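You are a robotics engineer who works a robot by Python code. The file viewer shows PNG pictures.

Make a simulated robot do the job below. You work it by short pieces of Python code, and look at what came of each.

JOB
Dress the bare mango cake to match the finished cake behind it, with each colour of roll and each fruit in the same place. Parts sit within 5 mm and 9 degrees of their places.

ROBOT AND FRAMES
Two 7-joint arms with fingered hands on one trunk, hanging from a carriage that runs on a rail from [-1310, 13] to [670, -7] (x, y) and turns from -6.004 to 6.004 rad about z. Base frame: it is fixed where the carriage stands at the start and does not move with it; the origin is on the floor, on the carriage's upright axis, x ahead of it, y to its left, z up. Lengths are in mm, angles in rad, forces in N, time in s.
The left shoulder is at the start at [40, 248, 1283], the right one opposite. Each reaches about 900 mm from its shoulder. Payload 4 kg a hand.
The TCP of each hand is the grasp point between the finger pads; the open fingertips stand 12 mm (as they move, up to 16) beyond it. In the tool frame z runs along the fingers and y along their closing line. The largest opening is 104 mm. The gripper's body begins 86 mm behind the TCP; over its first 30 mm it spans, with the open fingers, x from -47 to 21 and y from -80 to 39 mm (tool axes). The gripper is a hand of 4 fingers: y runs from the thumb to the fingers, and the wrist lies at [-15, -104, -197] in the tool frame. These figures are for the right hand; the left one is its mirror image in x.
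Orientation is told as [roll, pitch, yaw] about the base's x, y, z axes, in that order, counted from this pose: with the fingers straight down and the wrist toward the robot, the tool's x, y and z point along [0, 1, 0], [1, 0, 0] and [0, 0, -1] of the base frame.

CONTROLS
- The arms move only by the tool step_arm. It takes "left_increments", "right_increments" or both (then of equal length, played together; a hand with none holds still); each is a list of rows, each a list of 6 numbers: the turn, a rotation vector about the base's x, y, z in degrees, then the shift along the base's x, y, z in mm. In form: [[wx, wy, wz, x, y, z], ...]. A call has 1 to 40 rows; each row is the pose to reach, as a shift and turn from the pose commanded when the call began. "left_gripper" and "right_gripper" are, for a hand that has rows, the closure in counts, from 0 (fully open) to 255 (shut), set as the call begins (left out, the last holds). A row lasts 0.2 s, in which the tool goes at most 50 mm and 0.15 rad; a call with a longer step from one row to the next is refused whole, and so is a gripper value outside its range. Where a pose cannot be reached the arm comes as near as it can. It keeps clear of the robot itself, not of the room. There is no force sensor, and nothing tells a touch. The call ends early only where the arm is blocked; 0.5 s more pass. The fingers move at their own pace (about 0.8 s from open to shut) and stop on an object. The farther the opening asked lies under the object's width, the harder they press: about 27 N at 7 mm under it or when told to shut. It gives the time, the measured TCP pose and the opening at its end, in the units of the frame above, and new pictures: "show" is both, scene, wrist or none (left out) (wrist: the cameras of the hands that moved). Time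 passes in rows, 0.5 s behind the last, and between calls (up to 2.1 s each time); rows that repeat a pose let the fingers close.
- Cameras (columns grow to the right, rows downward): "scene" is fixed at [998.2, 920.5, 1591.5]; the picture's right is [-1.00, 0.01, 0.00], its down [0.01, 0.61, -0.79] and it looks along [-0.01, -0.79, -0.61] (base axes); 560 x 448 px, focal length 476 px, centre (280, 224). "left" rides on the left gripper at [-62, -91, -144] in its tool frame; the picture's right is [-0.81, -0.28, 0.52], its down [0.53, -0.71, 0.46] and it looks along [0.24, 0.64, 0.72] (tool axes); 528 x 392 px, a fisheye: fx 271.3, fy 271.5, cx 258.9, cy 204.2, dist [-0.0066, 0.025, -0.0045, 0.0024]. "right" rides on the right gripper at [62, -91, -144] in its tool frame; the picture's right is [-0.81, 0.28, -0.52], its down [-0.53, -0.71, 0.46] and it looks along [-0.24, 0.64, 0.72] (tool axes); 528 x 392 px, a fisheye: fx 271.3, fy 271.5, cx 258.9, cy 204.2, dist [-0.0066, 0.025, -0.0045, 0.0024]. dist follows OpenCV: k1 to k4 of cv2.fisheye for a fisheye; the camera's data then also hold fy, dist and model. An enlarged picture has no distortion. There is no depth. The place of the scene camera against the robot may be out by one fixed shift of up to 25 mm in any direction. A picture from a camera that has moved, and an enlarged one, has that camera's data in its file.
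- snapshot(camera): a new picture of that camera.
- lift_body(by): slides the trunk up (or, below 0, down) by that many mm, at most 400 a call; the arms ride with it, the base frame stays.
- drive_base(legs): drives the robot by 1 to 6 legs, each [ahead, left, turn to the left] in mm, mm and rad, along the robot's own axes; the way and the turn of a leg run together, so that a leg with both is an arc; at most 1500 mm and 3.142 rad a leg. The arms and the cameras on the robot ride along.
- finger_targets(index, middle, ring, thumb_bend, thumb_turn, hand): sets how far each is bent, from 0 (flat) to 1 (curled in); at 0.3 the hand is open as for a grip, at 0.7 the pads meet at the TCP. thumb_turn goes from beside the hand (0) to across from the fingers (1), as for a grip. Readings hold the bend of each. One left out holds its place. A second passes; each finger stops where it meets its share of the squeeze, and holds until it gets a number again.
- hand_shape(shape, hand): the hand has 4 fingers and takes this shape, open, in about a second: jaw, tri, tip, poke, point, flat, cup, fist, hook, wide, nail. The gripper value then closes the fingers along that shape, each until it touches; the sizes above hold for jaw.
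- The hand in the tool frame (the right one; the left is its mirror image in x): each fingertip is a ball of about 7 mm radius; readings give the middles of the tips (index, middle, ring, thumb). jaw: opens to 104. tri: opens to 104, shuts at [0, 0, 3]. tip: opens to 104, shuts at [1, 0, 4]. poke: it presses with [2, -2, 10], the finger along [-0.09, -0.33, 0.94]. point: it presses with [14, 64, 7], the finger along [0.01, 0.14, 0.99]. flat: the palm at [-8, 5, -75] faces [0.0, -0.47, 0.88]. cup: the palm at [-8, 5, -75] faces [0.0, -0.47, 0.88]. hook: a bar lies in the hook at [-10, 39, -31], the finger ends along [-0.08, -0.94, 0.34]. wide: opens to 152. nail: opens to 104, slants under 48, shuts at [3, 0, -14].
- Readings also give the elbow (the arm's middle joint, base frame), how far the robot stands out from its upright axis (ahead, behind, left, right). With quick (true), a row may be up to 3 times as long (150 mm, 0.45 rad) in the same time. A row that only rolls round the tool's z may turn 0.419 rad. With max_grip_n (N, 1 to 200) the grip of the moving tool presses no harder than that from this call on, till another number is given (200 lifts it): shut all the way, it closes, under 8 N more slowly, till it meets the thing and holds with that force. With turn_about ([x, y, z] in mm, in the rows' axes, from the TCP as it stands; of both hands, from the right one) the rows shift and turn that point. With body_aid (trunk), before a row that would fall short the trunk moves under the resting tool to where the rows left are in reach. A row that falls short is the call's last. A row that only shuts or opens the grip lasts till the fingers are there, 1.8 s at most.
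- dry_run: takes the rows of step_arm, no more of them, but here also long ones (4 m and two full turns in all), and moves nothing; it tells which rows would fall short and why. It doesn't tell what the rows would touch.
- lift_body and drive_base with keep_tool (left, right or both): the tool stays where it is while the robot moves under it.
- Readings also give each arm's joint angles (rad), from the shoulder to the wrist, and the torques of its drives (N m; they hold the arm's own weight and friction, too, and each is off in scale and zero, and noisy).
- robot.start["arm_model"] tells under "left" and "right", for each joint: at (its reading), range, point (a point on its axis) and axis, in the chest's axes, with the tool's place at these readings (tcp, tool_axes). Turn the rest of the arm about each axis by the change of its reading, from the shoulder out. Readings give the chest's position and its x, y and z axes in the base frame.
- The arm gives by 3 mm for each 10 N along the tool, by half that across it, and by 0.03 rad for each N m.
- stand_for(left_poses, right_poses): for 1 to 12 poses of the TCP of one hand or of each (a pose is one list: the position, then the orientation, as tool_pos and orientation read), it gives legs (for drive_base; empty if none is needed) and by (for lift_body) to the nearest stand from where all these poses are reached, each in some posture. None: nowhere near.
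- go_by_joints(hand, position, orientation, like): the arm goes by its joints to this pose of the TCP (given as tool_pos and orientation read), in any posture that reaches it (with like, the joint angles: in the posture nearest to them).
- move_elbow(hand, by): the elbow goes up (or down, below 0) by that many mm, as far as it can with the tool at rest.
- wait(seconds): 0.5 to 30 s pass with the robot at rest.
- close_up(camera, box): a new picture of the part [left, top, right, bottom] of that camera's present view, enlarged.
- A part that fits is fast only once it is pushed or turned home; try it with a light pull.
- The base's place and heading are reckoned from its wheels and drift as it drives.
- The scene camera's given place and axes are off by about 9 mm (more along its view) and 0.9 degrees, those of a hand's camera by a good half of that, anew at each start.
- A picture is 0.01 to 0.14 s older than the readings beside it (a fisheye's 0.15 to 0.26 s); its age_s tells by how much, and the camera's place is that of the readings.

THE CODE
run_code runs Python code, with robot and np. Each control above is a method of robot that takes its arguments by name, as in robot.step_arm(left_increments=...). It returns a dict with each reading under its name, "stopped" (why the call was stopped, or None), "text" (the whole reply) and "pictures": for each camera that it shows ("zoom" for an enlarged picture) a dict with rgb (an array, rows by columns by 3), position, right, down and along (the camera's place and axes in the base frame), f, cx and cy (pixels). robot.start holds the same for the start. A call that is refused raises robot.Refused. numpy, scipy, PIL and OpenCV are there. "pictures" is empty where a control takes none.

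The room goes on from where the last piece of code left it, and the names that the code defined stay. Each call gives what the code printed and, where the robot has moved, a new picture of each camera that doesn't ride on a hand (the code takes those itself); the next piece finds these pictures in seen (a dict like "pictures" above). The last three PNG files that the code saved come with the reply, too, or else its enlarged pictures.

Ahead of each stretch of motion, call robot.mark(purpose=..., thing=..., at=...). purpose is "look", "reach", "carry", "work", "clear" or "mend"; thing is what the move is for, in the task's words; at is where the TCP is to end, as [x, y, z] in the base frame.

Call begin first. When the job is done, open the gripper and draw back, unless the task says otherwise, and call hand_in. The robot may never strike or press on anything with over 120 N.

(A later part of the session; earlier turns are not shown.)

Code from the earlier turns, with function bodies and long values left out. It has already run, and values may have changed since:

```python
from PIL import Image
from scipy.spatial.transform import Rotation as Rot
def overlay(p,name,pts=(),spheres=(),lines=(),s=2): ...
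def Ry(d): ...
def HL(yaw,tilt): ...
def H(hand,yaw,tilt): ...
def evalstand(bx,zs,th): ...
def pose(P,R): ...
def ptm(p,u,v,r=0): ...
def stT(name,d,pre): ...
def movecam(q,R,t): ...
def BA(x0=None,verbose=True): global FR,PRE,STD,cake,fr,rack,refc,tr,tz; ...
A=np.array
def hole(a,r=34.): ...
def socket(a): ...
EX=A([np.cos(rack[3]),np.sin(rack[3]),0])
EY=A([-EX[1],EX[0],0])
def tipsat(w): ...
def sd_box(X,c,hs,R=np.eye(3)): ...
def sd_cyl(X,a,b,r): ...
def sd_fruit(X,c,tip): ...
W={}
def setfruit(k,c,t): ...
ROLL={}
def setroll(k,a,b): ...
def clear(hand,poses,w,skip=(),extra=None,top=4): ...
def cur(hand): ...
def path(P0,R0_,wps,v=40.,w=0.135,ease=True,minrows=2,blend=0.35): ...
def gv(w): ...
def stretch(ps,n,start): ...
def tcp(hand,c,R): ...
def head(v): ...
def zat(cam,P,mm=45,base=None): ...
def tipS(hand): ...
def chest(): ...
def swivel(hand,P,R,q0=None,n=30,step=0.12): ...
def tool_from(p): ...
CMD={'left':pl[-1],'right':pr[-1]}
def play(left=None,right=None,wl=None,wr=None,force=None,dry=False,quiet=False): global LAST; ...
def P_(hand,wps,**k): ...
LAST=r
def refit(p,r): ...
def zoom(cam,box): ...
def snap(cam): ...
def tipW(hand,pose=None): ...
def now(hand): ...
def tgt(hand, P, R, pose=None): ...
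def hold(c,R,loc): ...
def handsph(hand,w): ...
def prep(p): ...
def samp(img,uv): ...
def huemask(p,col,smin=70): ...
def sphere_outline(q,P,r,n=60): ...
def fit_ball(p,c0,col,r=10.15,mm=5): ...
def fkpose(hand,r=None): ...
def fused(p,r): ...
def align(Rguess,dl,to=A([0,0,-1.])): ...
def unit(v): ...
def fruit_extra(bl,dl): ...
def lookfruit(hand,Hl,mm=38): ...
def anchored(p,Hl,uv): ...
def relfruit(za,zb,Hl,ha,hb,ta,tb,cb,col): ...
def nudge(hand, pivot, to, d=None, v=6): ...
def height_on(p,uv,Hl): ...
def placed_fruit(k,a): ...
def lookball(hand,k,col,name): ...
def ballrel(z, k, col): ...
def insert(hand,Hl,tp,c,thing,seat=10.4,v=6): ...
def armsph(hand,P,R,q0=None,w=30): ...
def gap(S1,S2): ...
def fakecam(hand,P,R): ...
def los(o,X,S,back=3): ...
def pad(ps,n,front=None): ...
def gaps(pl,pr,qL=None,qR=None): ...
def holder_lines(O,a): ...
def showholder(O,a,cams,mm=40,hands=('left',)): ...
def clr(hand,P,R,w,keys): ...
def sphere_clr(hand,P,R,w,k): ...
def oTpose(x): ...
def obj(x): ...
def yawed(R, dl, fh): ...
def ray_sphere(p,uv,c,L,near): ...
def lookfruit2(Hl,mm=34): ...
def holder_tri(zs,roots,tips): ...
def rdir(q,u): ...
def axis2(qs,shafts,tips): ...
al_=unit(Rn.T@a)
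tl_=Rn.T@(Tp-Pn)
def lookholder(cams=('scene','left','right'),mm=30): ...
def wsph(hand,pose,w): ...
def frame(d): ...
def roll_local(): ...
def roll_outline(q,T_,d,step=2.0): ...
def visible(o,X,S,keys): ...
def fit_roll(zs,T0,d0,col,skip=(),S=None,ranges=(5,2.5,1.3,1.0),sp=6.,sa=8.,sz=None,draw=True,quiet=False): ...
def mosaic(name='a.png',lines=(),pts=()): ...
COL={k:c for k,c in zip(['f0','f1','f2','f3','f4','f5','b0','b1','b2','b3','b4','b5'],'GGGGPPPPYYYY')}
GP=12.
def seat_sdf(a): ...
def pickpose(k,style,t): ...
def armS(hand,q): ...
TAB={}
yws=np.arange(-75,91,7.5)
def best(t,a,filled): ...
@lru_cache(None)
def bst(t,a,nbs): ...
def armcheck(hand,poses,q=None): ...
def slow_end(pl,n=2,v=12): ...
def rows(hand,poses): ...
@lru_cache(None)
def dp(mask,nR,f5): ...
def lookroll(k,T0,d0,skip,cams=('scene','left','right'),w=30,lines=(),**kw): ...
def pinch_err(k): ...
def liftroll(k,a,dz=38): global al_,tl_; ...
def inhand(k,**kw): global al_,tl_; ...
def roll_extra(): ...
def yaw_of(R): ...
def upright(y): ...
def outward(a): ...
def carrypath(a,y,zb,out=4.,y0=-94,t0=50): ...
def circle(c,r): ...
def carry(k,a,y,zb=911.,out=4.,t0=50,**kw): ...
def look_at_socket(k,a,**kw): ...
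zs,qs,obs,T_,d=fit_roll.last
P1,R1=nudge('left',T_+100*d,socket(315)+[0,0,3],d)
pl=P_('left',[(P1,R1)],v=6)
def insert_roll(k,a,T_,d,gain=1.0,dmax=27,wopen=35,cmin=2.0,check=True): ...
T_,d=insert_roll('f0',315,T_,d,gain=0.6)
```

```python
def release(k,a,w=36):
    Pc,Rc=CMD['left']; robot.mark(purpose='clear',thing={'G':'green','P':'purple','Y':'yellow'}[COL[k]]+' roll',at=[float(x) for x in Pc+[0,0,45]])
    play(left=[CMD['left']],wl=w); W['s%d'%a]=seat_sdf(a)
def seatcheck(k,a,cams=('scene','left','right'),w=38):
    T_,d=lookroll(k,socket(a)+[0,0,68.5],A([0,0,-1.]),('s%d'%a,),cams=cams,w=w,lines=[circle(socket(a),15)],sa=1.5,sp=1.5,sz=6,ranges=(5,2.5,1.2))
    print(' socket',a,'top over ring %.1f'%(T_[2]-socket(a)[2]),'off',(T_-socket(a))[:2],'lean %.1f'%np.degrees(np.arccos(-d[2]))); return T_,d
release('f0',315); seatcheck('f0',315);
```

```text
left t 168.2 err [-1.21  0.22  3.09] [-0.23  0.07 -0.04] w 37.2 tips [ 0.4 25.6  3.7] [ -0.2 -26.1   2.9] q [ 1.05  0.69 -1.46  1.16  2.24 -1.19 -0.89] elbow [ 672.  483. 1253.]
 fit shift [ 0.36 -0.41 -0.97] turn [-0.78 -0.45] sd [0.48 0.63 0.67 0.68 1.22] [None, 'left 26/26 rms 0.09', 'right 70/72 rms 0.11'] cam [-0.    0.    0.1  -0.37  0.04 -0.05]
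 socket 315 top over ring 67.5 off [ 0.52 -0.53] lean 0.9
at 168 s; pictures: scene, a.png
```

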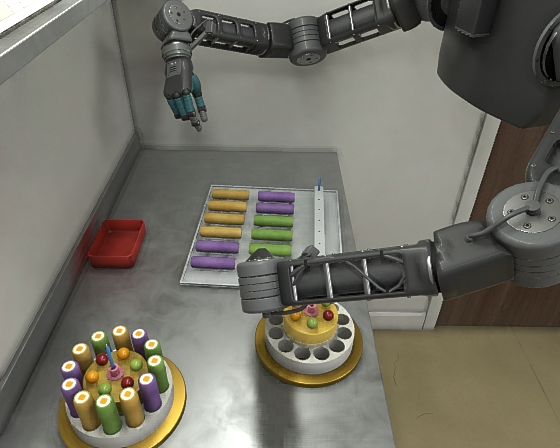

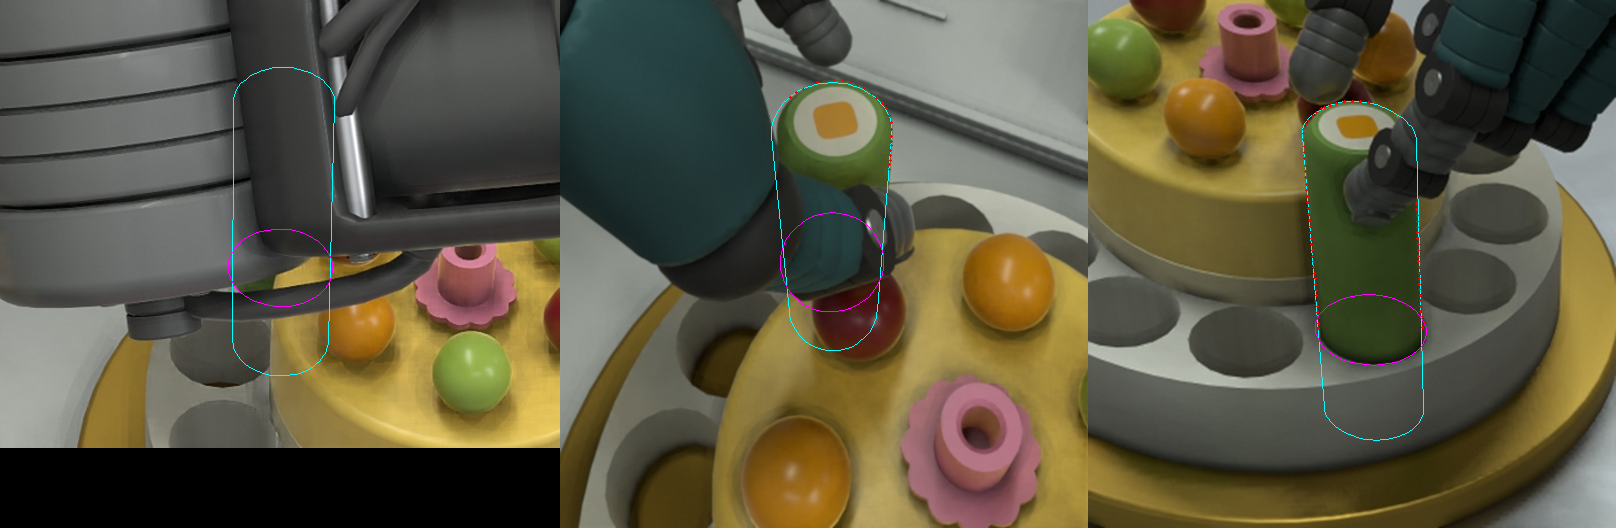

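```python
NAME={'G':'green roll','P':'purple roll','Y':'yellow roll'}
def tilt_of(R): return np.degrees(np.arcsin(R[2,0]))
def reach(k,t,w=36,dry=False):
    pk=pickpose(k,'I',t); Pc,Rc=CMD['left']; y0=yaw_of(Rc); t0=tilt_of(Rc); y1=yaw_of(pk[1])
    up=Pc+[0,0,42]; pre=pk[0]+[-6,0,75]; mid=(up+pre)/2; mid[2]=1025
    wps=[(up,Rc),(mid,HL((y0+y1)/2,(t0+t)/2)),(pre,HL(y1+0.04*(y0-y1),t-4)),(pk[0]+[0,0,30],pk[1])]
    pl=P_('left',wps+[(pk[0]+[0,0,-1.3],pk[1])],w=0.14,v=38); pl=slow_end(pl,2,10)
    c=clear('left',pl,w+3,top=4); print(len(pl),c,armcheck('left',pl)[:80])
    if dry: return
    assert c[0][0]>1.2 and armcheck.res[0]>5 and armcheck.res[2]<2
    tx=play(left=pl,dry=True)['text']; assert tx.startswith('every'),tx
    robot.mark(purpose='reach',thing=NAME[COL[k]],at=[float(x) for x in pk[0]])
    play(left=pl); e=pinch_err(k)
    t_=tipW('left'); g=ROLL[k][0]+GP*EX; ims=[]
    for cam in('scene','left','right'):
        try: z=zat(cam,g,38); overlay(z,'tmp.png',spheres=[(t_[0],7),(t_[3],8)],pts=[g],s=1); ims.append(Image.open('tmp.png').copy())
        except Exception as ex: pass
    import os; os.remove('tmp.png')
    M=Image.new('RGB',(sum(i.width for i in ims),528)); x0=0
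    for im in ims: M.paste(im,(x0,0)); x0+=im.width
    M.save('b.png'); return e
print(tilt_of(HL(10,-38)),tilt_of(HL(-94,50)))
e=reach('b2',50)
```

```text
-38.0 50.0
20 [(2.9, 'b2', 'row19', 's1'), (3.0, 'b3', 'row19', 's10'), (3.3, 'b1', 'row19', 's21'), (4.3, 'floor', 'row19', 's0')] arm clear [('rack', 78), ('s315', 91)] margin 0.63 err 0.0 elbow [ 724.  357. 11
left t 172.6 err [ 0.02 -0.26  1.09] [ 0.14  0.32 -0.12] w 37.4 tips [ 0.4 25.6  3.7] [ -0.2 -26.1   2.9] q [ 0.91  0.25 -1.69  1.26  0.56 -0.13 -0.63] elbow [ 729.  358. 1181.]
pinch err along/side/up [ 0.02 -0.44 -0.58]
at 173 s; pictures: scene, b.png
```

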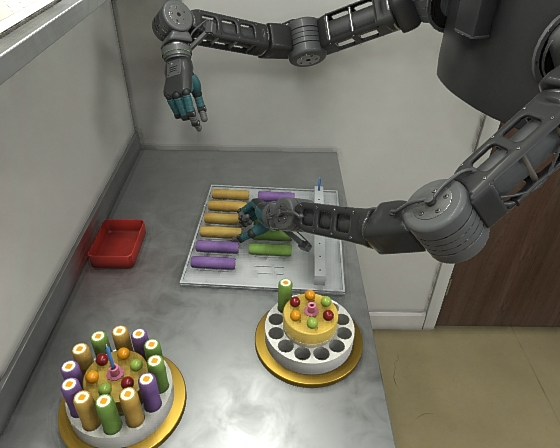

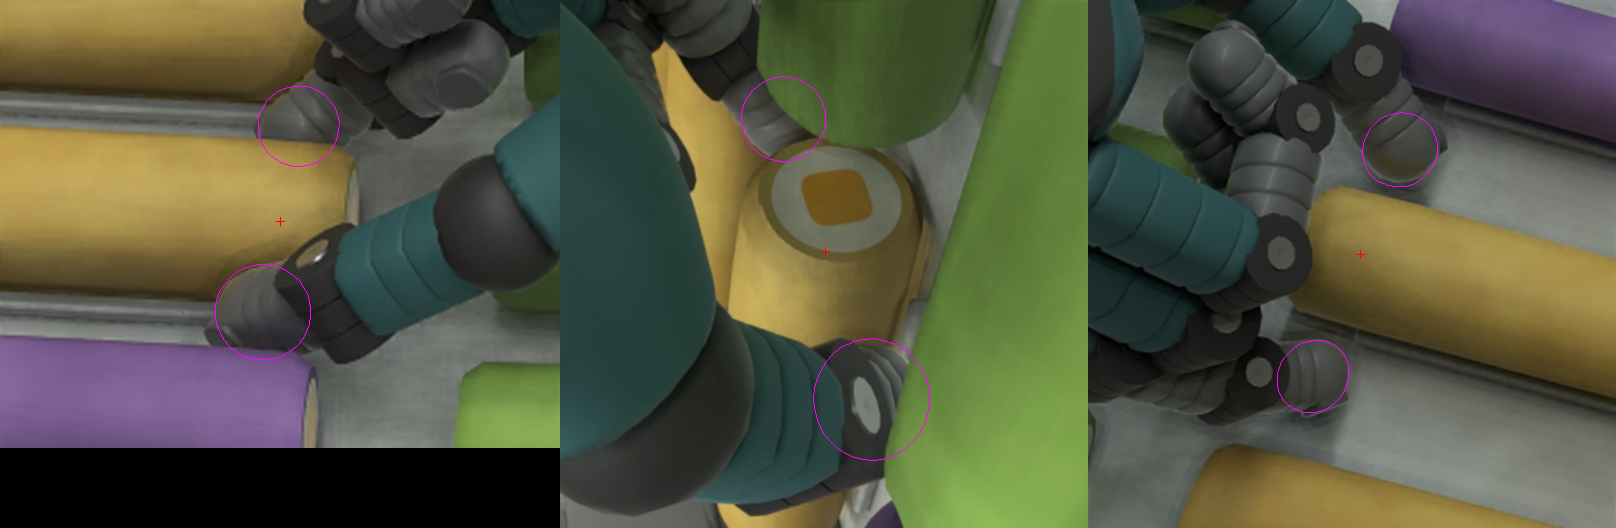

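```python
def grip(k,e,force=12):
    Pc,Rc=CMD['left']
    play(left=P_('left',[(Pc-e[1]*0.8*EY,Rc)]) if abs(e[1])>1.6 else [CMD['left']],wl=0,force=force)
    assert 16<LAST['left_width']<30
def liftroll(k,a,dz=38):
    global tl_,al_,al0_
    a_,b_=ROLL[k]; Pn,Rn=now('left'); tl_=Rn.T@(a_-Pn); al_=Rn.T@unit(b_-a_); al0_=al_.copy(); W.pop(k,None); print(' at grasp',tl_,al_)
    robot.mark(purpose='carry',thing=NAME[COL[k]],at=[float(x) for x in socket(a)+[0,0,68]])
    Pc,Rc=CMD['left']; play(left=P_('left',[(Pc+[0,0,dz],Rc)],v=18))
    g=tl_+GP*al_; al_=Ry(-4)@al_; tl_=g-GP*al_
    return inhand(k,cams=('scene','left'))
print(Ry(-4)@A([0.62,0,0.79]))
grip('b2',e); T_,d=liftroll('b2',345)
```

```text
[0.56 0.   0.83]
left t 174.1 err [ 0.12 -0.06  1.29] [ 0.14  0.32 -0.12] w 20.8 tips [-1.1 18.   4. ] [  0.2 -18.9   3.1] q [ 0.91  0.25 -1.69  1.26  0.56 -0.13 -0.63] elbow [ 729.  358. 1181.]
 at grasp [-7.55 -0.56 -5.81] [ 0.65 -0.    0.76]
left t 175.2 err [ 2.52 -0.56  2.29] [ 0.14  0.32 -0.12] w 20.8 tips [-1.1 18.   4. ] [  0.2 -18.9   3.1] q [ 0.96  0.29 -1.67  1.39  0.58 -0.21 -0.61] elbow [ 732.  376. 1195.]
 fit shift [-0.72  0.73  0.11] turn [-0.01  1.03] sd [0.33 0.83 0.61 0.14 0.27] ['scene 71/113 rms 0.12', 'left 64/73 rms 0.20'] cam [ 0.1   0.24 -1.36  0.16]
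 in hand: top [-7.26 -1.46 -7.01] dir [0.59 0.02 0.81] turned 1.0 deg
at 175 s; pictures: scene, a.png
```

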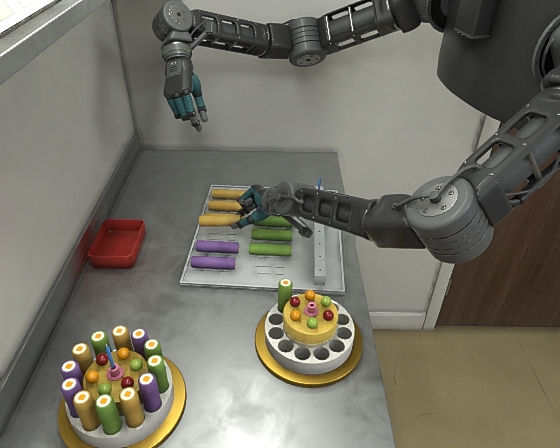

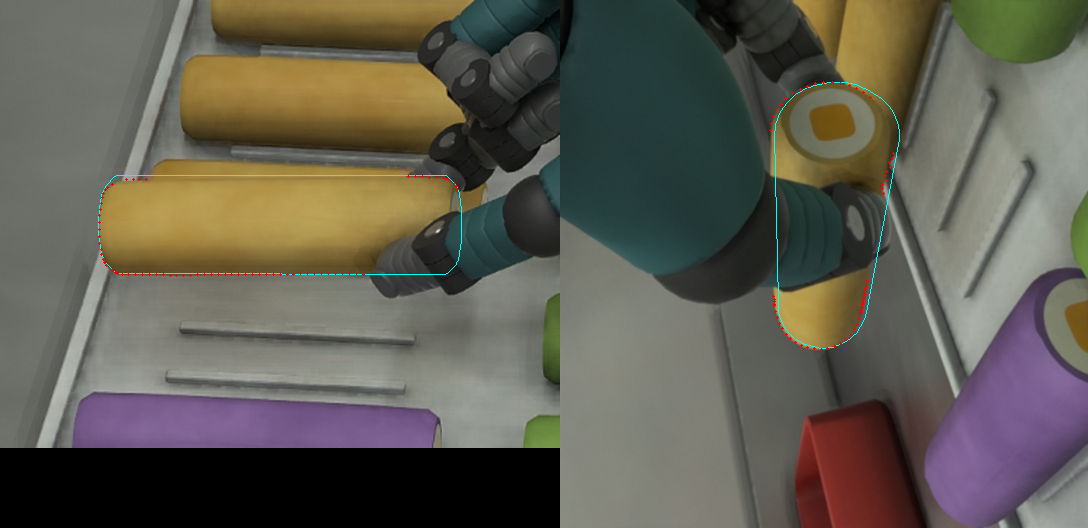

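```python
def carrypath(a,y,zb,out=4.,y0=-94,t0=50,ccw=0.,lift=0):
    Rq=upright(y); B=socket(a)+out*outward(a)+ccw*np.cross([0,0,1],outward(a)); B[2]=zb; hv=hold(B+[0,0,100],Rq,tl_); Pc,Rc=CMD['left']
    top=hv[0].copy(); top[2]=max(top[2],1080)
    p1=Pc+[0,0,0]; p1[2]=max(Pc[2]+25,965); mid=(p1+top)/2; mid[2]=1066
    wps=([(Pc+[0,0,lift],Rc)] if lift else [])+[(p1,HL(y0+0.08*(y-y0),t0-6)),(mid,HL((y0+y)/2,(t0-35)/2)),(top,Rq),hv]
    return P_('left',wps,w=0.14,v=38),hv
def carry(k,a,y,zb=910.,out=4.5,t0=50,ccw=0.,lift=0,dry=False,**kw):
    pl,hv=carrypath(a,y,zb,out,t0=t0,ccw=ccw,lift=lift); pl=slow_end(pl,3,16); pl=pl+[pl[-1]]
    c=clear('left',pl[2 if lift else 0:],25,extra=roll_extra(),top=3); print(len(pl),c,armcheck('left',pl)[:80])
    if dry: return
    assert c[0][0]>2 and armcheck.res[0]>5 and armcheck.res[2]<2
    tx=play(left=pl,dry=True)['text']; assert tx.startswith('every'),tx
    play(left=pl); return look_at_socket(k,a,**kw)
def predict(g,a0,sag=2.6):
    global tl_,al_
    al_=Ry(-sag)@a0; tl_=g-GP*al_
predict(A([-7.55,-0.56,-5.81])+GP*al0_,al0_)
for y in(-60,-52.5,-45,-30,-15): print(y,TAB[-38,345,y])
T_,d=carry('b2',345,-55,ccw=1.5)
```

```text
-60 (13.761013119714587, {-60: 42.00714433117977, -30: 8.452028743318714, 30: -5.941647362965796, 60: 13.192566031108349}, [68, 86])
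-52.5 (12.672190669299106, {-60: 45.270734936909776, -30: 11.61156684347355, 30: -4.479139752023209, 60: 13.028388215979387}, [42, 86])
-45 (12.196801827117998, {-60: 48.44489466210064, -30: 14.660924304018192, 30: -1.5243530726108343, 60: 13.761980689574255}, [7, 86])
-30 (8.805664909410119, {-60: 42.28318821033022, -30: 19.985819368676204, 30: 5.02170888570428, 60: 17.683887835075478}, [12, 89])
-15 (5.326600070498632, {-60: 35.9121290226633, -30: 14.542305241380454, 30: 3.552281888411601, 60: 13.515178263527634}, [26, 93])
20 [(4.0, 'cake', 'row18', 's83'), (7.8, 's315', 'row14', 's83'), (14.8, 'prN', 'row18', 's80')] arm clear [('s315', 125), ('rack', 139)] margin 0.55 err 0.0 elbow [ 701.  471. 
left t 179.6 err [-1.25 -0.2   1.32] [ 0.19 -0.02 -0.06] w 20.9 tips [-1.1 18.   4. ] [  0.2 -18.9   3.1] q [ 1.16  0.62 -1.52  0.96  2.32 -1.33 -0.92] elbow [ 705.  471. 1274.]
 fit shift [ 1.97 -0.44 -1.9 ] turn [-0.06 -0.29] sd [0.3  0.59 0.45 0.12 0.22] ['scene 34/82 rms 0.20', 'left 64/67 rms 0.21', 'right 118/126 rms 0.29'] cam [-0.07 -0.18  0.02 -0.16 -0.33 -1.39]
 in hand: top [-4.91  0.99 -5.45] dir [ 0.61 -0.01  0.79] turned 0.3 deg
 bottom - socket: out 6.0 ccw 1.8 up 6.8 | lean out -0.1 ccw 0.4 deg
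at 180 s; pictures: scene, a.png
```

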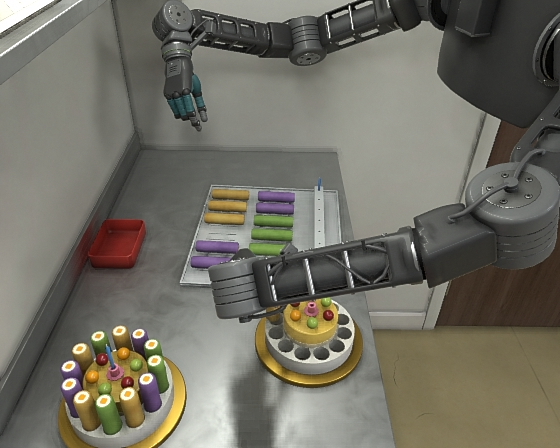

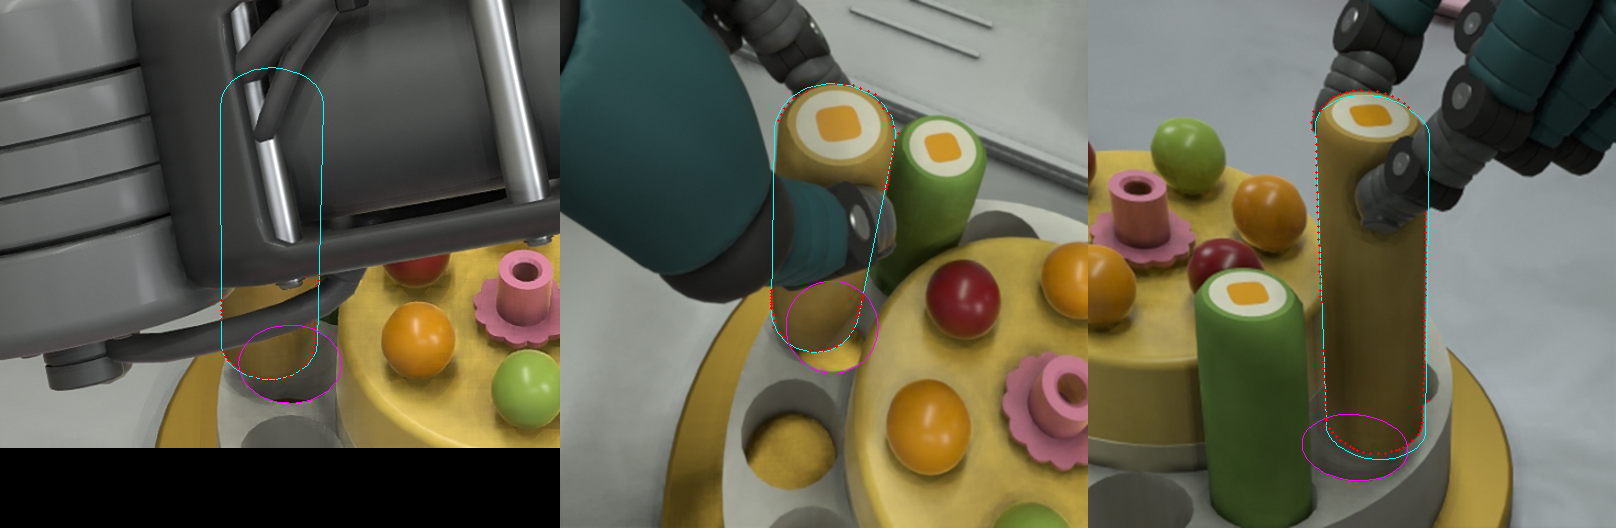

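```python
def insert_roll(k,a,T_,d,gain=1.0,dmax=27,wopen=36,cmin=2.2):
    B=T_+100*d; S0=socket(a); e=(S0-B)*[1,1,0]*gain; up=min(3.5,B[2]-S0[2])
    tilt=np.degrees(np.arccos(-d[2]))
    P1,R1=nudge('left',B,A([*(B+e)[:2],S0[2]+up]),d if tilt>0.6 else None); Pn,Rn=now('left'); Pc,Rc=CMD['left']
    Rm=R1@Rc.T@Rn
    for dep in range(dmax,9,-1):
        c=clear('left',[hold(S0+[0,0,100-dep],Rm,tl_)],wopen+3,top=2)
        if c[0][0]>=cmin: break
    print(' depth',dep,c); assert dep>=14
    robot.mark(purpose='work',thing=NAME[COL[k]],at=[float(x) for x in P1-[0,0,up+dep]])
    pl=[((Pc+P1)/2+[0,0,0.5],Rot.from_matrix([Rc,R1]).mean().as_matrix()),(P1,R1),(P1-[0,0,3],R1)]
    pl=pl+path(P1-[0,0,3],R1,[(P1-[0,0,up+dep+0.5],R1)],v=8)
    play(left=pl)
    Pn,Rn=now('left'); T2,d2=lookroll(k,Pn+Rn@tl_,Rn@al_,(),lines=[circle(S0,15)],sa=1.5,sp=1.5,sz=5,ranges=(4,2,1.0))
    print(' now: top off',(T2-S0)[:2],'depth %.1f'%(100-(T2-S0)[2]),'lean %.1f'%np.degrees(np.arccos(-d2[2]))); return T2,d2
T_,d=insert_roll('b2',345,T_,d)
```

```text
depth 27 [(7.7, 'poN', 'row0', 's1'), (8.4, 's315', 'row0', 's0')]
left t 181.7 err [ 1.08  0.12 -0.23] [ 0.19 -0.02 -0.06] w 20.7 tips [-1.1 18.   4. ] [ -0.5 -19.3   2.4] q [ 1.1   0.58 -1.5   0.89  2.3  -1.32 -0.98] elbow [ 706.  458. 1255.]
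 fit shift [-0.76  1.22  1.89] turn [-1.05  0.41] sd [0.48 0.65 0.65 0.6  1.33] [None, 'left 33/34 rms 0.15', 'right 42/45 rms 0.12'] cam [ 0.   -0.   -0.2   0.2  -0.23 -0.41]
 now: top off [0.49 0.07] depth 27.6 lean 1.1
at 182 s; pictures: scene, a.png
```

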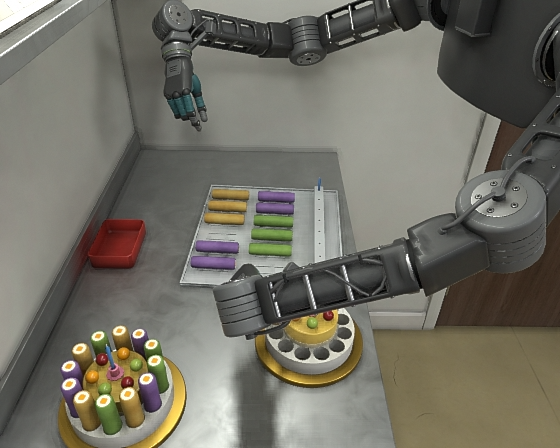

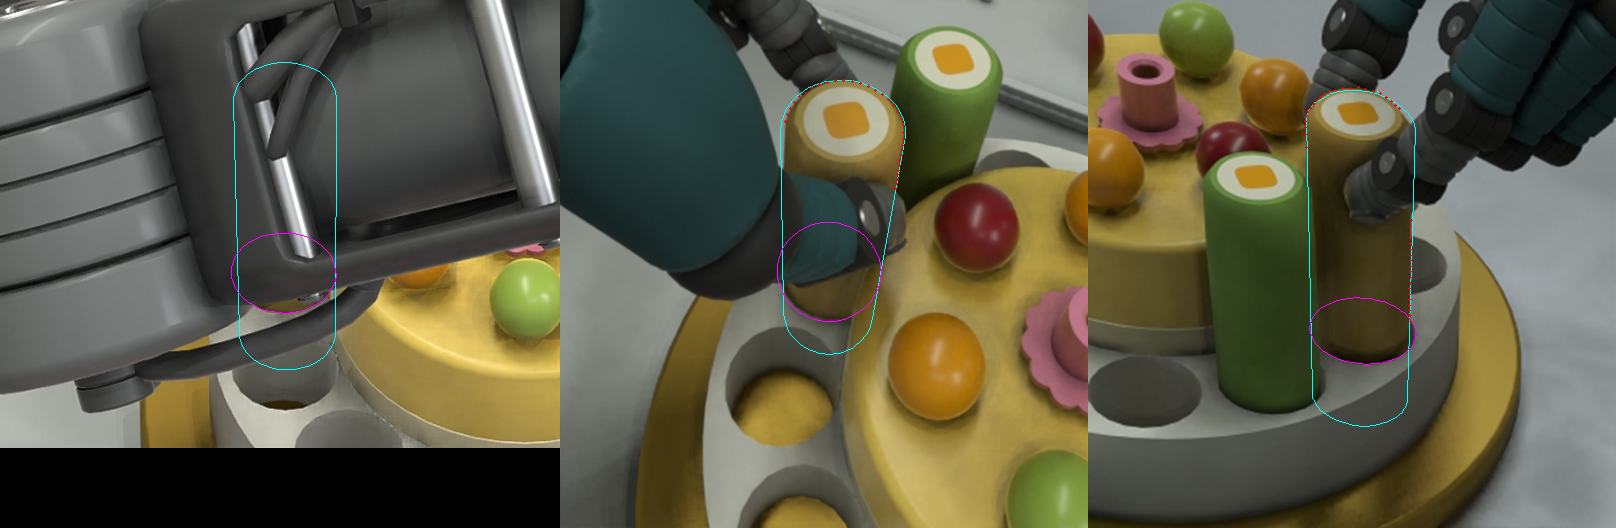

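```python
release('b2',345); seatcheck('b2',345)
for t in(45,42,39): reach('b0',t,dry=True)
```

```text
left t 183.0 err [1.08 0.42 0.17] [ 0.19 -0.02 -0.06] w 34.4 tips [ 0.  25.2  4. ] [ -0.5 -26.3   3.2] q [ 1.1   0.58 -1.5   0.89  2.3  -1.32 -0.98] elbow [ 706.  460. 1259.]
 fit shift [ 0.1   0.55 -1.07] turn [-0.09  0.  ] sd [0.48 0.64 0.66 0.64 1.32] [None, 'left 32/32 rms 0.13', 'right 36/40 rms 0.05'] cam [-0.   -0.   -0.    0.11  0.08 -0.18]
 socket 345 top over ring 67.4 off [0.12 0.55] lean 0.1
20 [(2.9, 'b0', 'row19', 's1'), (3.2, 'b1', 'row19', 's10'), (4.3, 'floor', 'row19', 's0'), (7.0, 's345', 'row0', 's0')] arm clear [('s315', 11), ('s345', 30)] margin 0.57 err 0.0 elbow [ 691.  410. 11
20 [(2.9, 'b0', 'row19', 's1'), (3.3, 'b1', 'row19', 's10'), (4.3, 'floor', 'row19', 's0'), (6.7, 's345', 'row0', 's0')] arm clear [('s315', 17), ('s345', 34)] margin 0.57 err 0.0 elbow [ 696.  408. 11
19 [(2.9, 'b0', 'row18', 's1'), (3.5, 'b1', 'row18', 's10'), (4.3, 'floor', 'row18', 's0'), (7.3, 's345', 'row0', 's0')] arm clear [('s315', 24), ('s345', 38)] margin 0.57 err 0.0 elbow [ 702.  405. 11
at 183 s; pictures: scene, a.png
```

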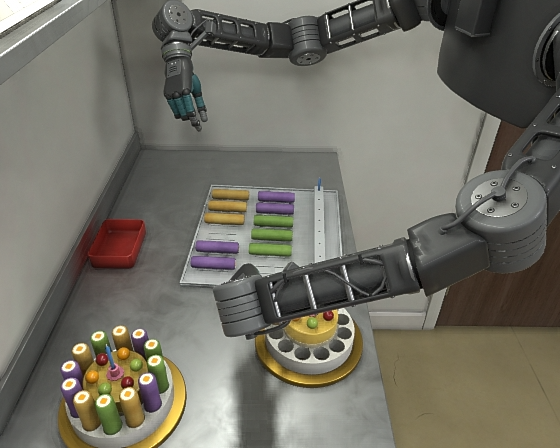

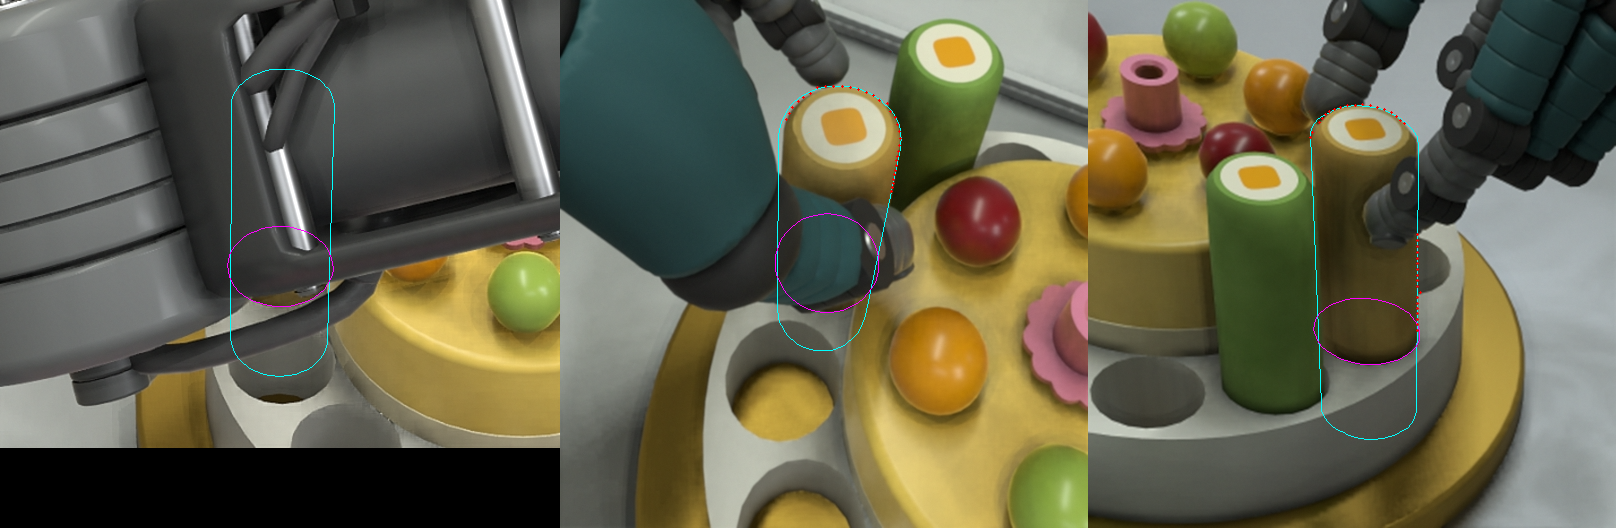

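```python
pk=pickpose('b0','I',38); print(clear('left',[pk],39,skip=[k for k in W if k[0] not in 'sp' and k!='cake'],top=3))
e=reach('b0',38)
for y in(-30,-22.5,-15,0,15,22.5,30,37.5,45): print(y,[(round(min(TAB[t,15,y][0],TAB[t,15,y][1][-30],TAB[t,15,y][1][-60]),1),TAB[t,15,y][2]) for t in(-38,-58)])
```

```text
[(14.7, 's315', 'row0', 's74'), (27.5, 'cake', 'row0', 's74'), (30.8, 'poT', 'row0', 's74')]
19 [(2.9, 'b0', 'row18', 's1'), (3.5, 'b1', 'row18', 's10'), (4.3, 'floor', 'row18', 's0'), (7.2, 's345', 'row0', 's0')] arm clear [('s315', 26), ('s345', 40)] margin 0.57 err 0.0 elbow [ 704.  404. 11
left t 187.1 err [1.76 2.62 0.6 ] [-0.16  0.14 -0.06] w 34.3 tips [ 0.  25.2  4. ] [ -0.5 -26.3   3.2] q [ 0.93  0.41 -1.55  1.23  1.75 -0.38 -1.75] elbow [ 710.  407. 1202.]
pinch err along/side/up [ 1.29  1.89 -0.94]
-30 [(8.5, [0, 91]), (8.5, [26, 92])]
-22.5 [(6.7, [21, 92]), (6.6, [24, 92])]
-15 [(5.1, [28, 89]), (5.0, [22, 92])]
0 [(3.5, [31, 87]), (3.3, [21, 89])]
15 [(4.4, [28, 85]), (4.2, [21, 89])]
22.5 [(5.7, [26, 87]), (5.0, [26, 87])]
30 [(7.4, [35, 89]), (6.3, [42, 89])]
37.5 [(5.5, [36, 89]), (5.5, [52, 89])]
45 [(2.3, [42, 91]), (2.3, [59, 92])]
at 187 s; pictures: scene, b.png
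```

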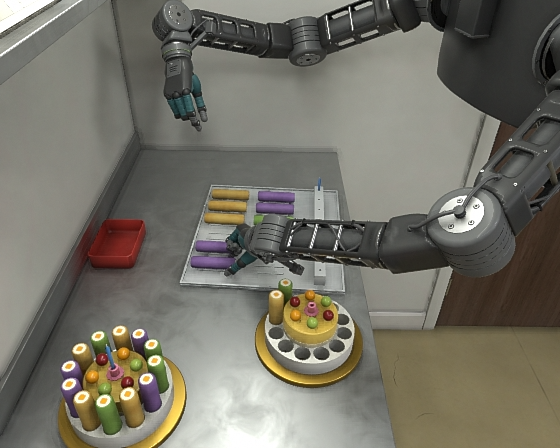

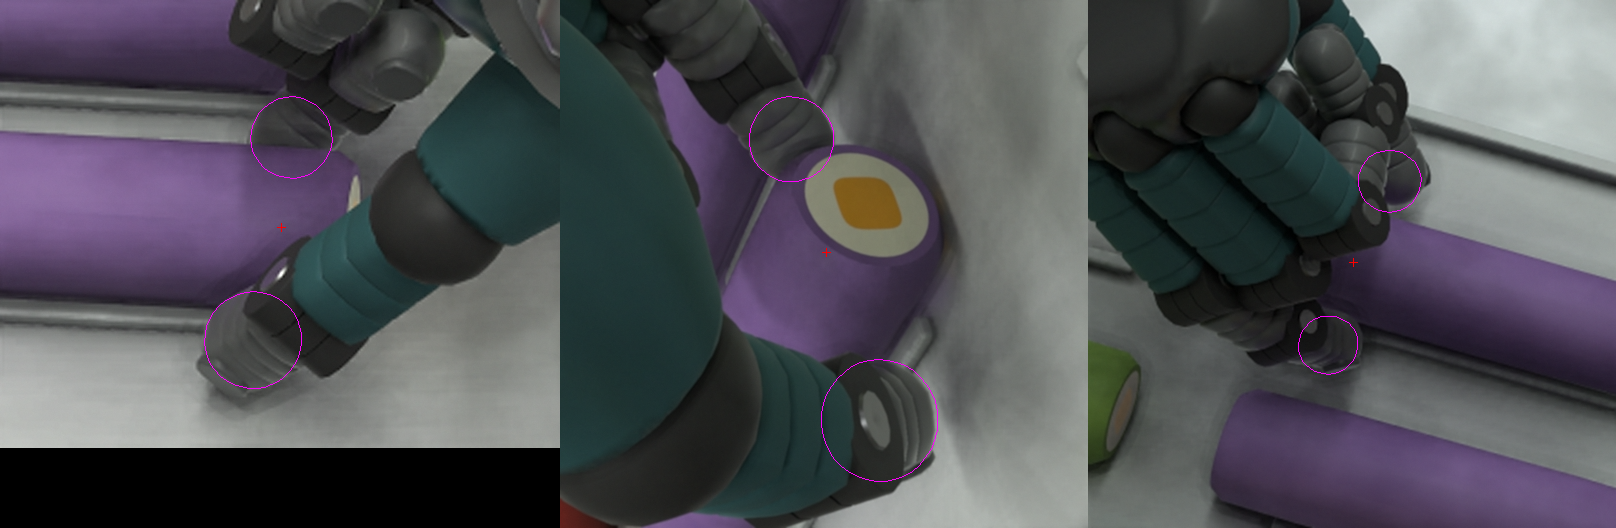

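```python
def take(k,a,y,e,t0,**kw):
    global al0_
    grip(k,e); a_,b_=ROLL[k]; Pn,Rn=now('left'); al0_=Rn.T@unit(b_-a_); g=Rn.T@(a_-Pn)+GP*al0_; ft=A(LAST['left_fingertips']); g[1]=(ft[0,1]+ft[3,1])/2+0.7
    print(' at grasp',g,al0_); predict(g,al0_); W.pop(k,None)
    robot.mark(purpose='carry',thing=NAME[COL[k]],at=[float(x) for x in socket(a)+[0,0,68]])
    return carry(k,a,y,t0=t0,lift=36,**kw)
T_,d=take('b0',15,33,e,38,ccw=1.5)
```

```text
left t 188.6 err [0.46 0.53 0.9 ] [-0.16  0.14 -0.17] w 19.7 tips [ 0.2 17.4  4.3] [ -0.1 -18.3   2.3] q [ 0.93  0.41 -1.55  1.24  1.74 -0.38 -1.73] elbow [ 712.  408. 1202.]
 at grasp [0.44 0.25 3.  ] [ 0.79 -0.    0.61]
28 [(4.0, 'cake', 'row24', 's83'), (8.1, 's345', 'row21', 's81'), (13.8, 'poN', 'row24', 's80')] arm clear [('s315', 44), ('s345', 56)] margin 0.48 err 0.0 elbow [ 498.  539. 12
left t 194.7 err [-1.49  1.8   1.42] [ 0.04 -0.08  0.35] w 19.8 tips [ 0.2 17.4  4.3] [ -0.1 -18.3   2.3] q [ 0.4   1.14 -0.96  1.9   0.29 -0.31  1.9 ] elbow [ 498.  538. 1239.]
 fit shift [-1.31  1.51  0.56] turn [-0.52  0.59] sd [0.31 0.44 0.44 0.15 0.15] ['scene 48/53 rms 0.10', 'left 33/63 rms 0.10', 'right 67/92 rms 0.10'] cam [ 0.11 -0.08 -0.13  0.12  0.68 -0.12]
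 in hand: top [-7.82  0.18 -6.68] dir [ 0.76 -0.02  0.65] turned 0.8 deg
 bottom - socket: out 2.6 ccw 4.5 up 8.7 | lean out -0.6 ccw -0.3 deg
at 195 s; pictures: scene, a.png
```

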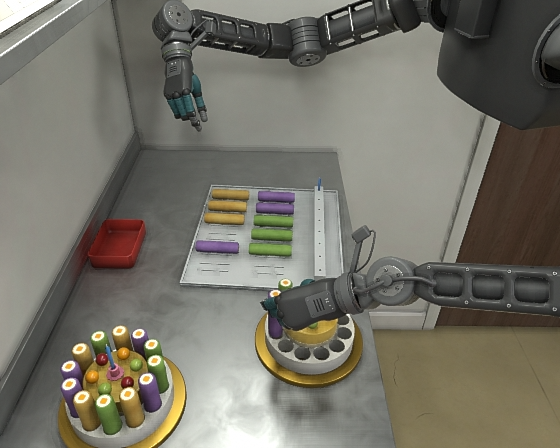

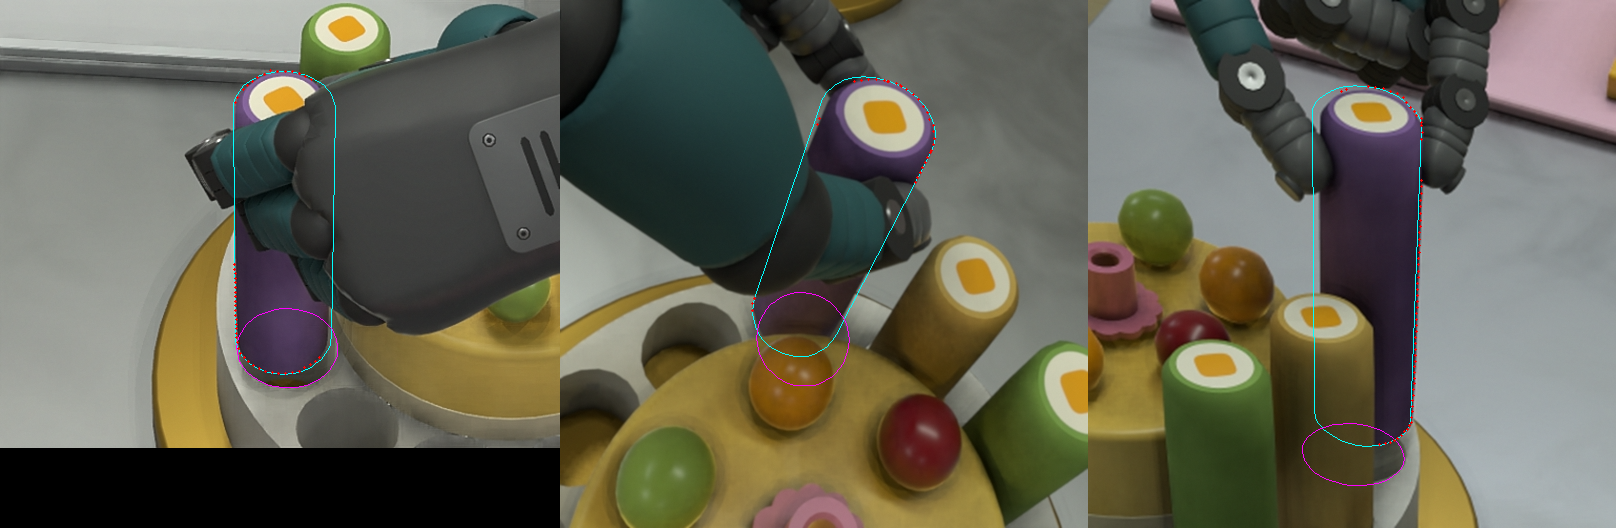

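```python
T_,d=insert_roll('b0',15,T_,d)
```

```text
depth 27 [(3.7, 'poN', 'row0', 's21'), (4.6, 's345', 'row0', 's1')]
left t 196.7 err [-0.98  1.07 -0.54] [-0.03 -0.13  0.23] w 19.8 tips [ 0.2 17.4  4.3] [ -0.1 -18.3   2.3] q [ 0.3   1.06 -0.9   1.83  0.17 -0.28  1.92] elbow [ 493.  524. 1216.]
 fit shift [-0.37  0.46  0.75] turn [ 0.39 -0.3 ] sd [0.3  0.42 0.45 0.3  0.83] ['scene 21/21 rms 0.14', 'left 29/35 rms 0.12', 'right 46/55 rms 0.11'] cam [ 0.08  0.    0.14  0.54  0.7  -0.46]
 now: top off [-1.08 -0.56] depth 27.8 lean 0.5
at 197 s; pictures: scene, a.png
```

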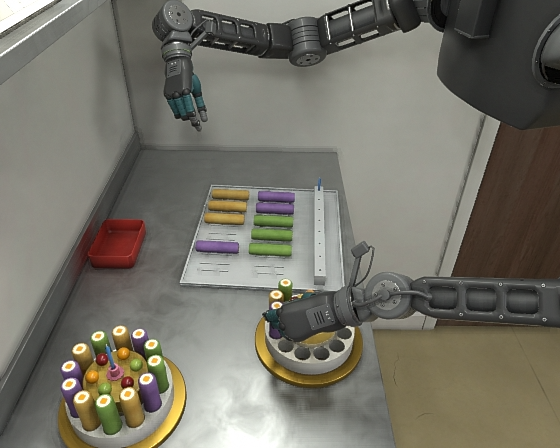

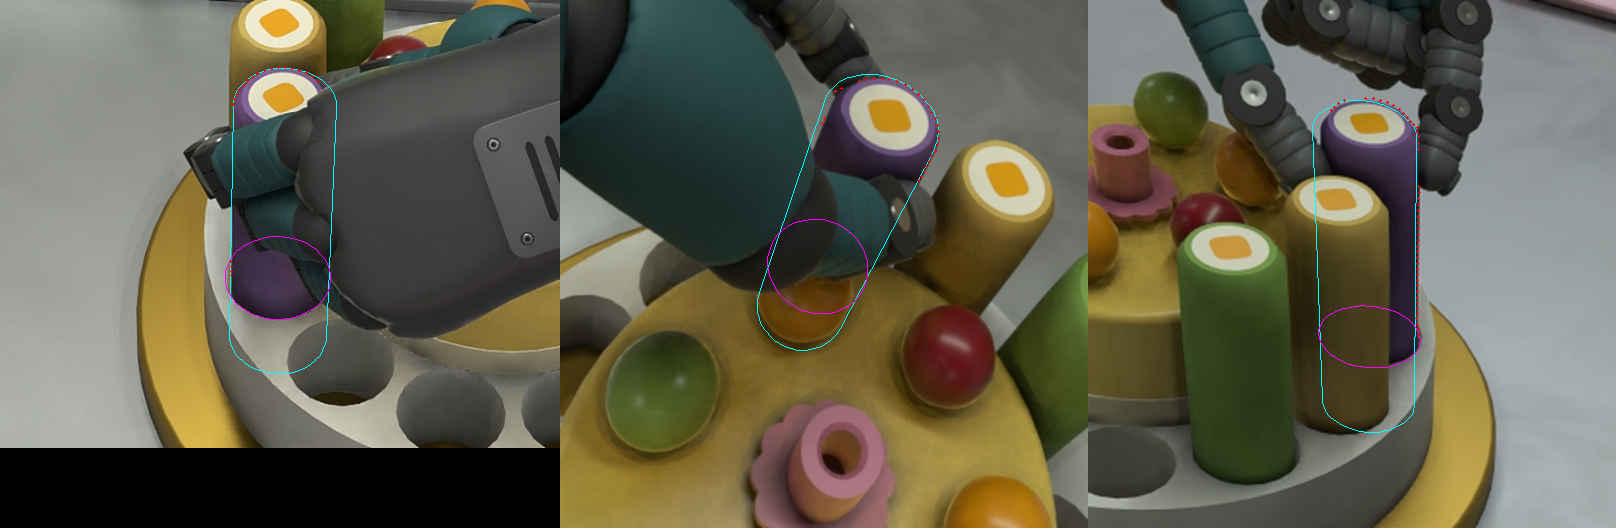

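```python
release('b0',15); T_,d=seatcheck('b0',15); assert abs(T_[2]-socket(15)[2]-67.8)<2
e=reach('b1',46)
def opts(a,t=-38):
    nbs=[da for da in(-60,-30,30,60) if 's%d'%((a+da)%360) in W]
    print(a,nbs,[(float(y),round(min([TAB[t,a,y][0]]+[TAB[t,a,y][1][da] for da in nbs]),1),TAB[t,a,y][2]) for y in yws if (t,a,y) in TAB and min([TAB[t,a,y][0]]+[TAB[t,a,y][1][da] for da in nbs])>2.5])
opts(45)
```

```text
left t 198.0 err [-0.88  1.17 -0.14] [ 0.16 -0.01  0.35] w 37.6 tips [ 0.3 26.   3.5] [ -0.1 -26.1   2.8] q [ 0.3   1.06 -0.9   1.83  0.17 -0.28  1.92] elbow [ 493.  524. 1216.]
 fit shift [-0.36 -0.19 -0.31] turn [0.6  0.44] sd [0.32 0.42 0.46 0.36 0.92] ['scene 18/18 rms 0.13', 'left 29/35 rms 0.29', 'right 51/61 rms 0.09'] cam [ 0.07 -0.09 -0.33  0.16  0.28 -0.  ]
 socket 15 top over ring 68.2 off [-0.48 -0.08] lean 0.7
28 [(2.9, 'b1', 'row27', 's1'), (4.3, 'floor', 'row27', 's0'), (5.7, 's345', 'row0', 's1'), (6.2, 's15', 'row0', 's1')] arm clear [('s315', 46), ('s345', 73)] margin 0.59 err 0.0 elbow [ 749.  387. 12
left t 204.1 err [-0.7   0.53  0.81] [0.15 0.5  0.04] w 37.6 tips [ 0.3 26.   3.5] [ -0.1 -26.1   2.8] q [ 1.12  0.3  -1.95  1.28  0.45 -0.01 -0.24] elbow [ 753.  384. 1235.]
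pinch err along/side/up [-0.2   0.18 -0.94]
45 [-60, -30] [(-7.5, 5.2, [25, 77]), (0.0, 8.5, [26, 73]), (7.5, 11.6, [23, 71]), (15.0, 12.8, [21, 73]), (22.5, 11.2, [25, 71]), (30.0, 8.9, [33, 71]), (37.5, 7.0, [35, 75]), (45.0, 5.3, [48, 77]), (52.5, 4.2, [57, 75]), (60.0, 3.7, [64, 75]), (67.5, 3.9, [67, 75])]
at 204 s; pictures: scene, a.png, b.png
```

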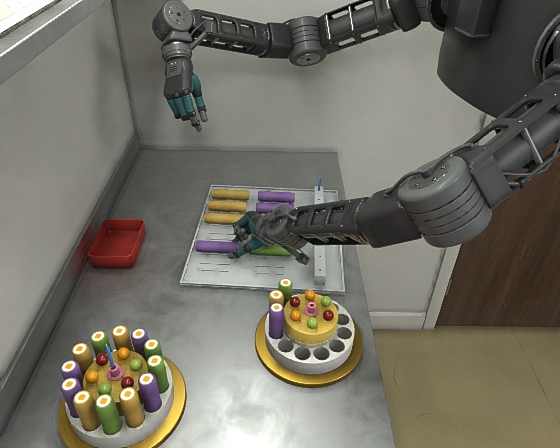

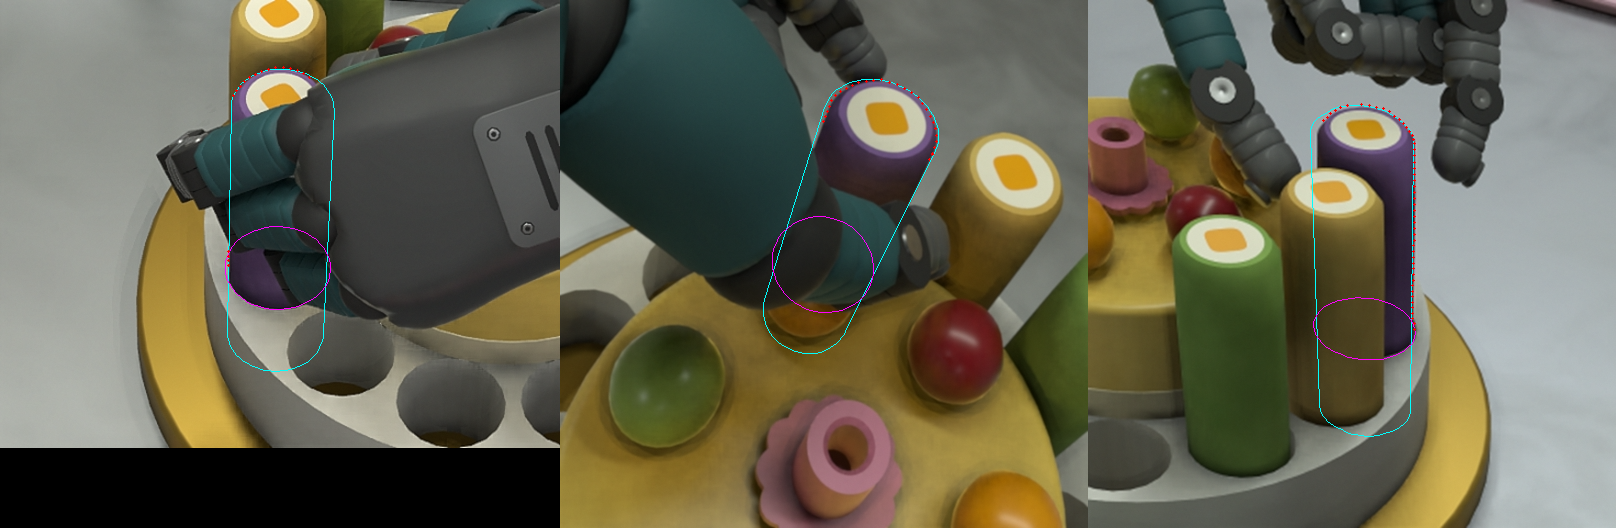

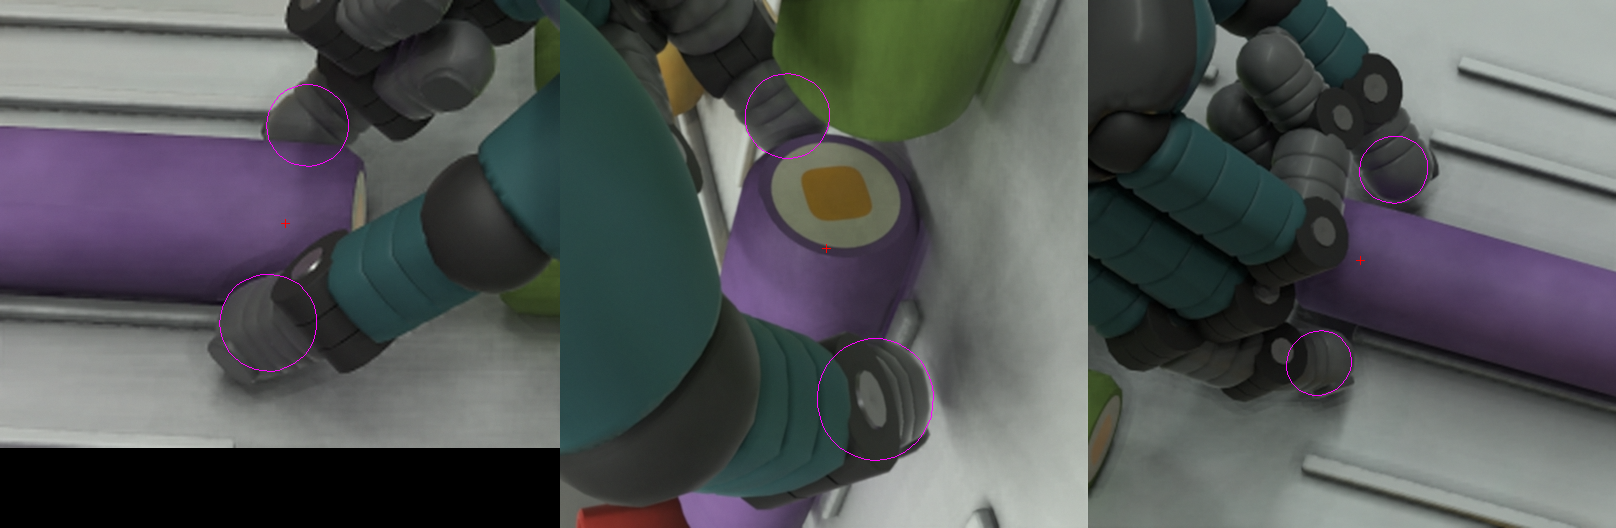

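```python
T_,d=take('b1',45,30,e,46,ccw=1.0)
```

```text
left t 205.6 err [-0.6   0.43  0.81] [0.15 0.5  0.04] w 24.9 tips [ 0.8 19.3  2.9] [  0.2 -17.    2.2] q [ 1.12  0.3  -1.95  1.28  0.45 -0.01 -0.24] elbow [ 753.  384. 1235.]
 at grasp [0.52 1.85 3.17] [0.7  0.   0.71]
28 [(4.0, 'cake', 'row24', 's83'), (6.8, 's15', 'row20', 's83'), (14.5, 'poN', 'row21', 's83')] arm clear [('s315', 57), ('s345', 82)] margin 0.46 err 0.0 elbow [ 502.  557. 12
left t 211.4 err [0.74 0.35 0.39] [-0.01 -0.11  0.19] w 22.5 tips [-0.9 19.2  3.8] [ -1.4 -16.9   2.5] q [ 0.74  1.27 -1.33  1.92  0.38 -0.3   1.86] elbow [ 505.  560. 1295.]
 fit shift [-1.85  1.6   2.21] turn [-0.46  1.62] sd [0.48 0.43 0.46 0.34 0.18] ['scene 30/42 rms 0.26', 'left 38/62 rms 0.07', 'right 33/72 rms 0.12'] cam [-0.    0.    0.19  0.76  0.51 -0.66]
 in hand: top [-7.08  1.36 -9.09] dir [ 0.65 -0.02  0.76] turned 1.7 deg
 bottom - socket: out 2.0 ccw 1.8 up 9.2 | lean out -1.5 ccw -0.7 deg
at 211 s; pictures: scene, a.png
```

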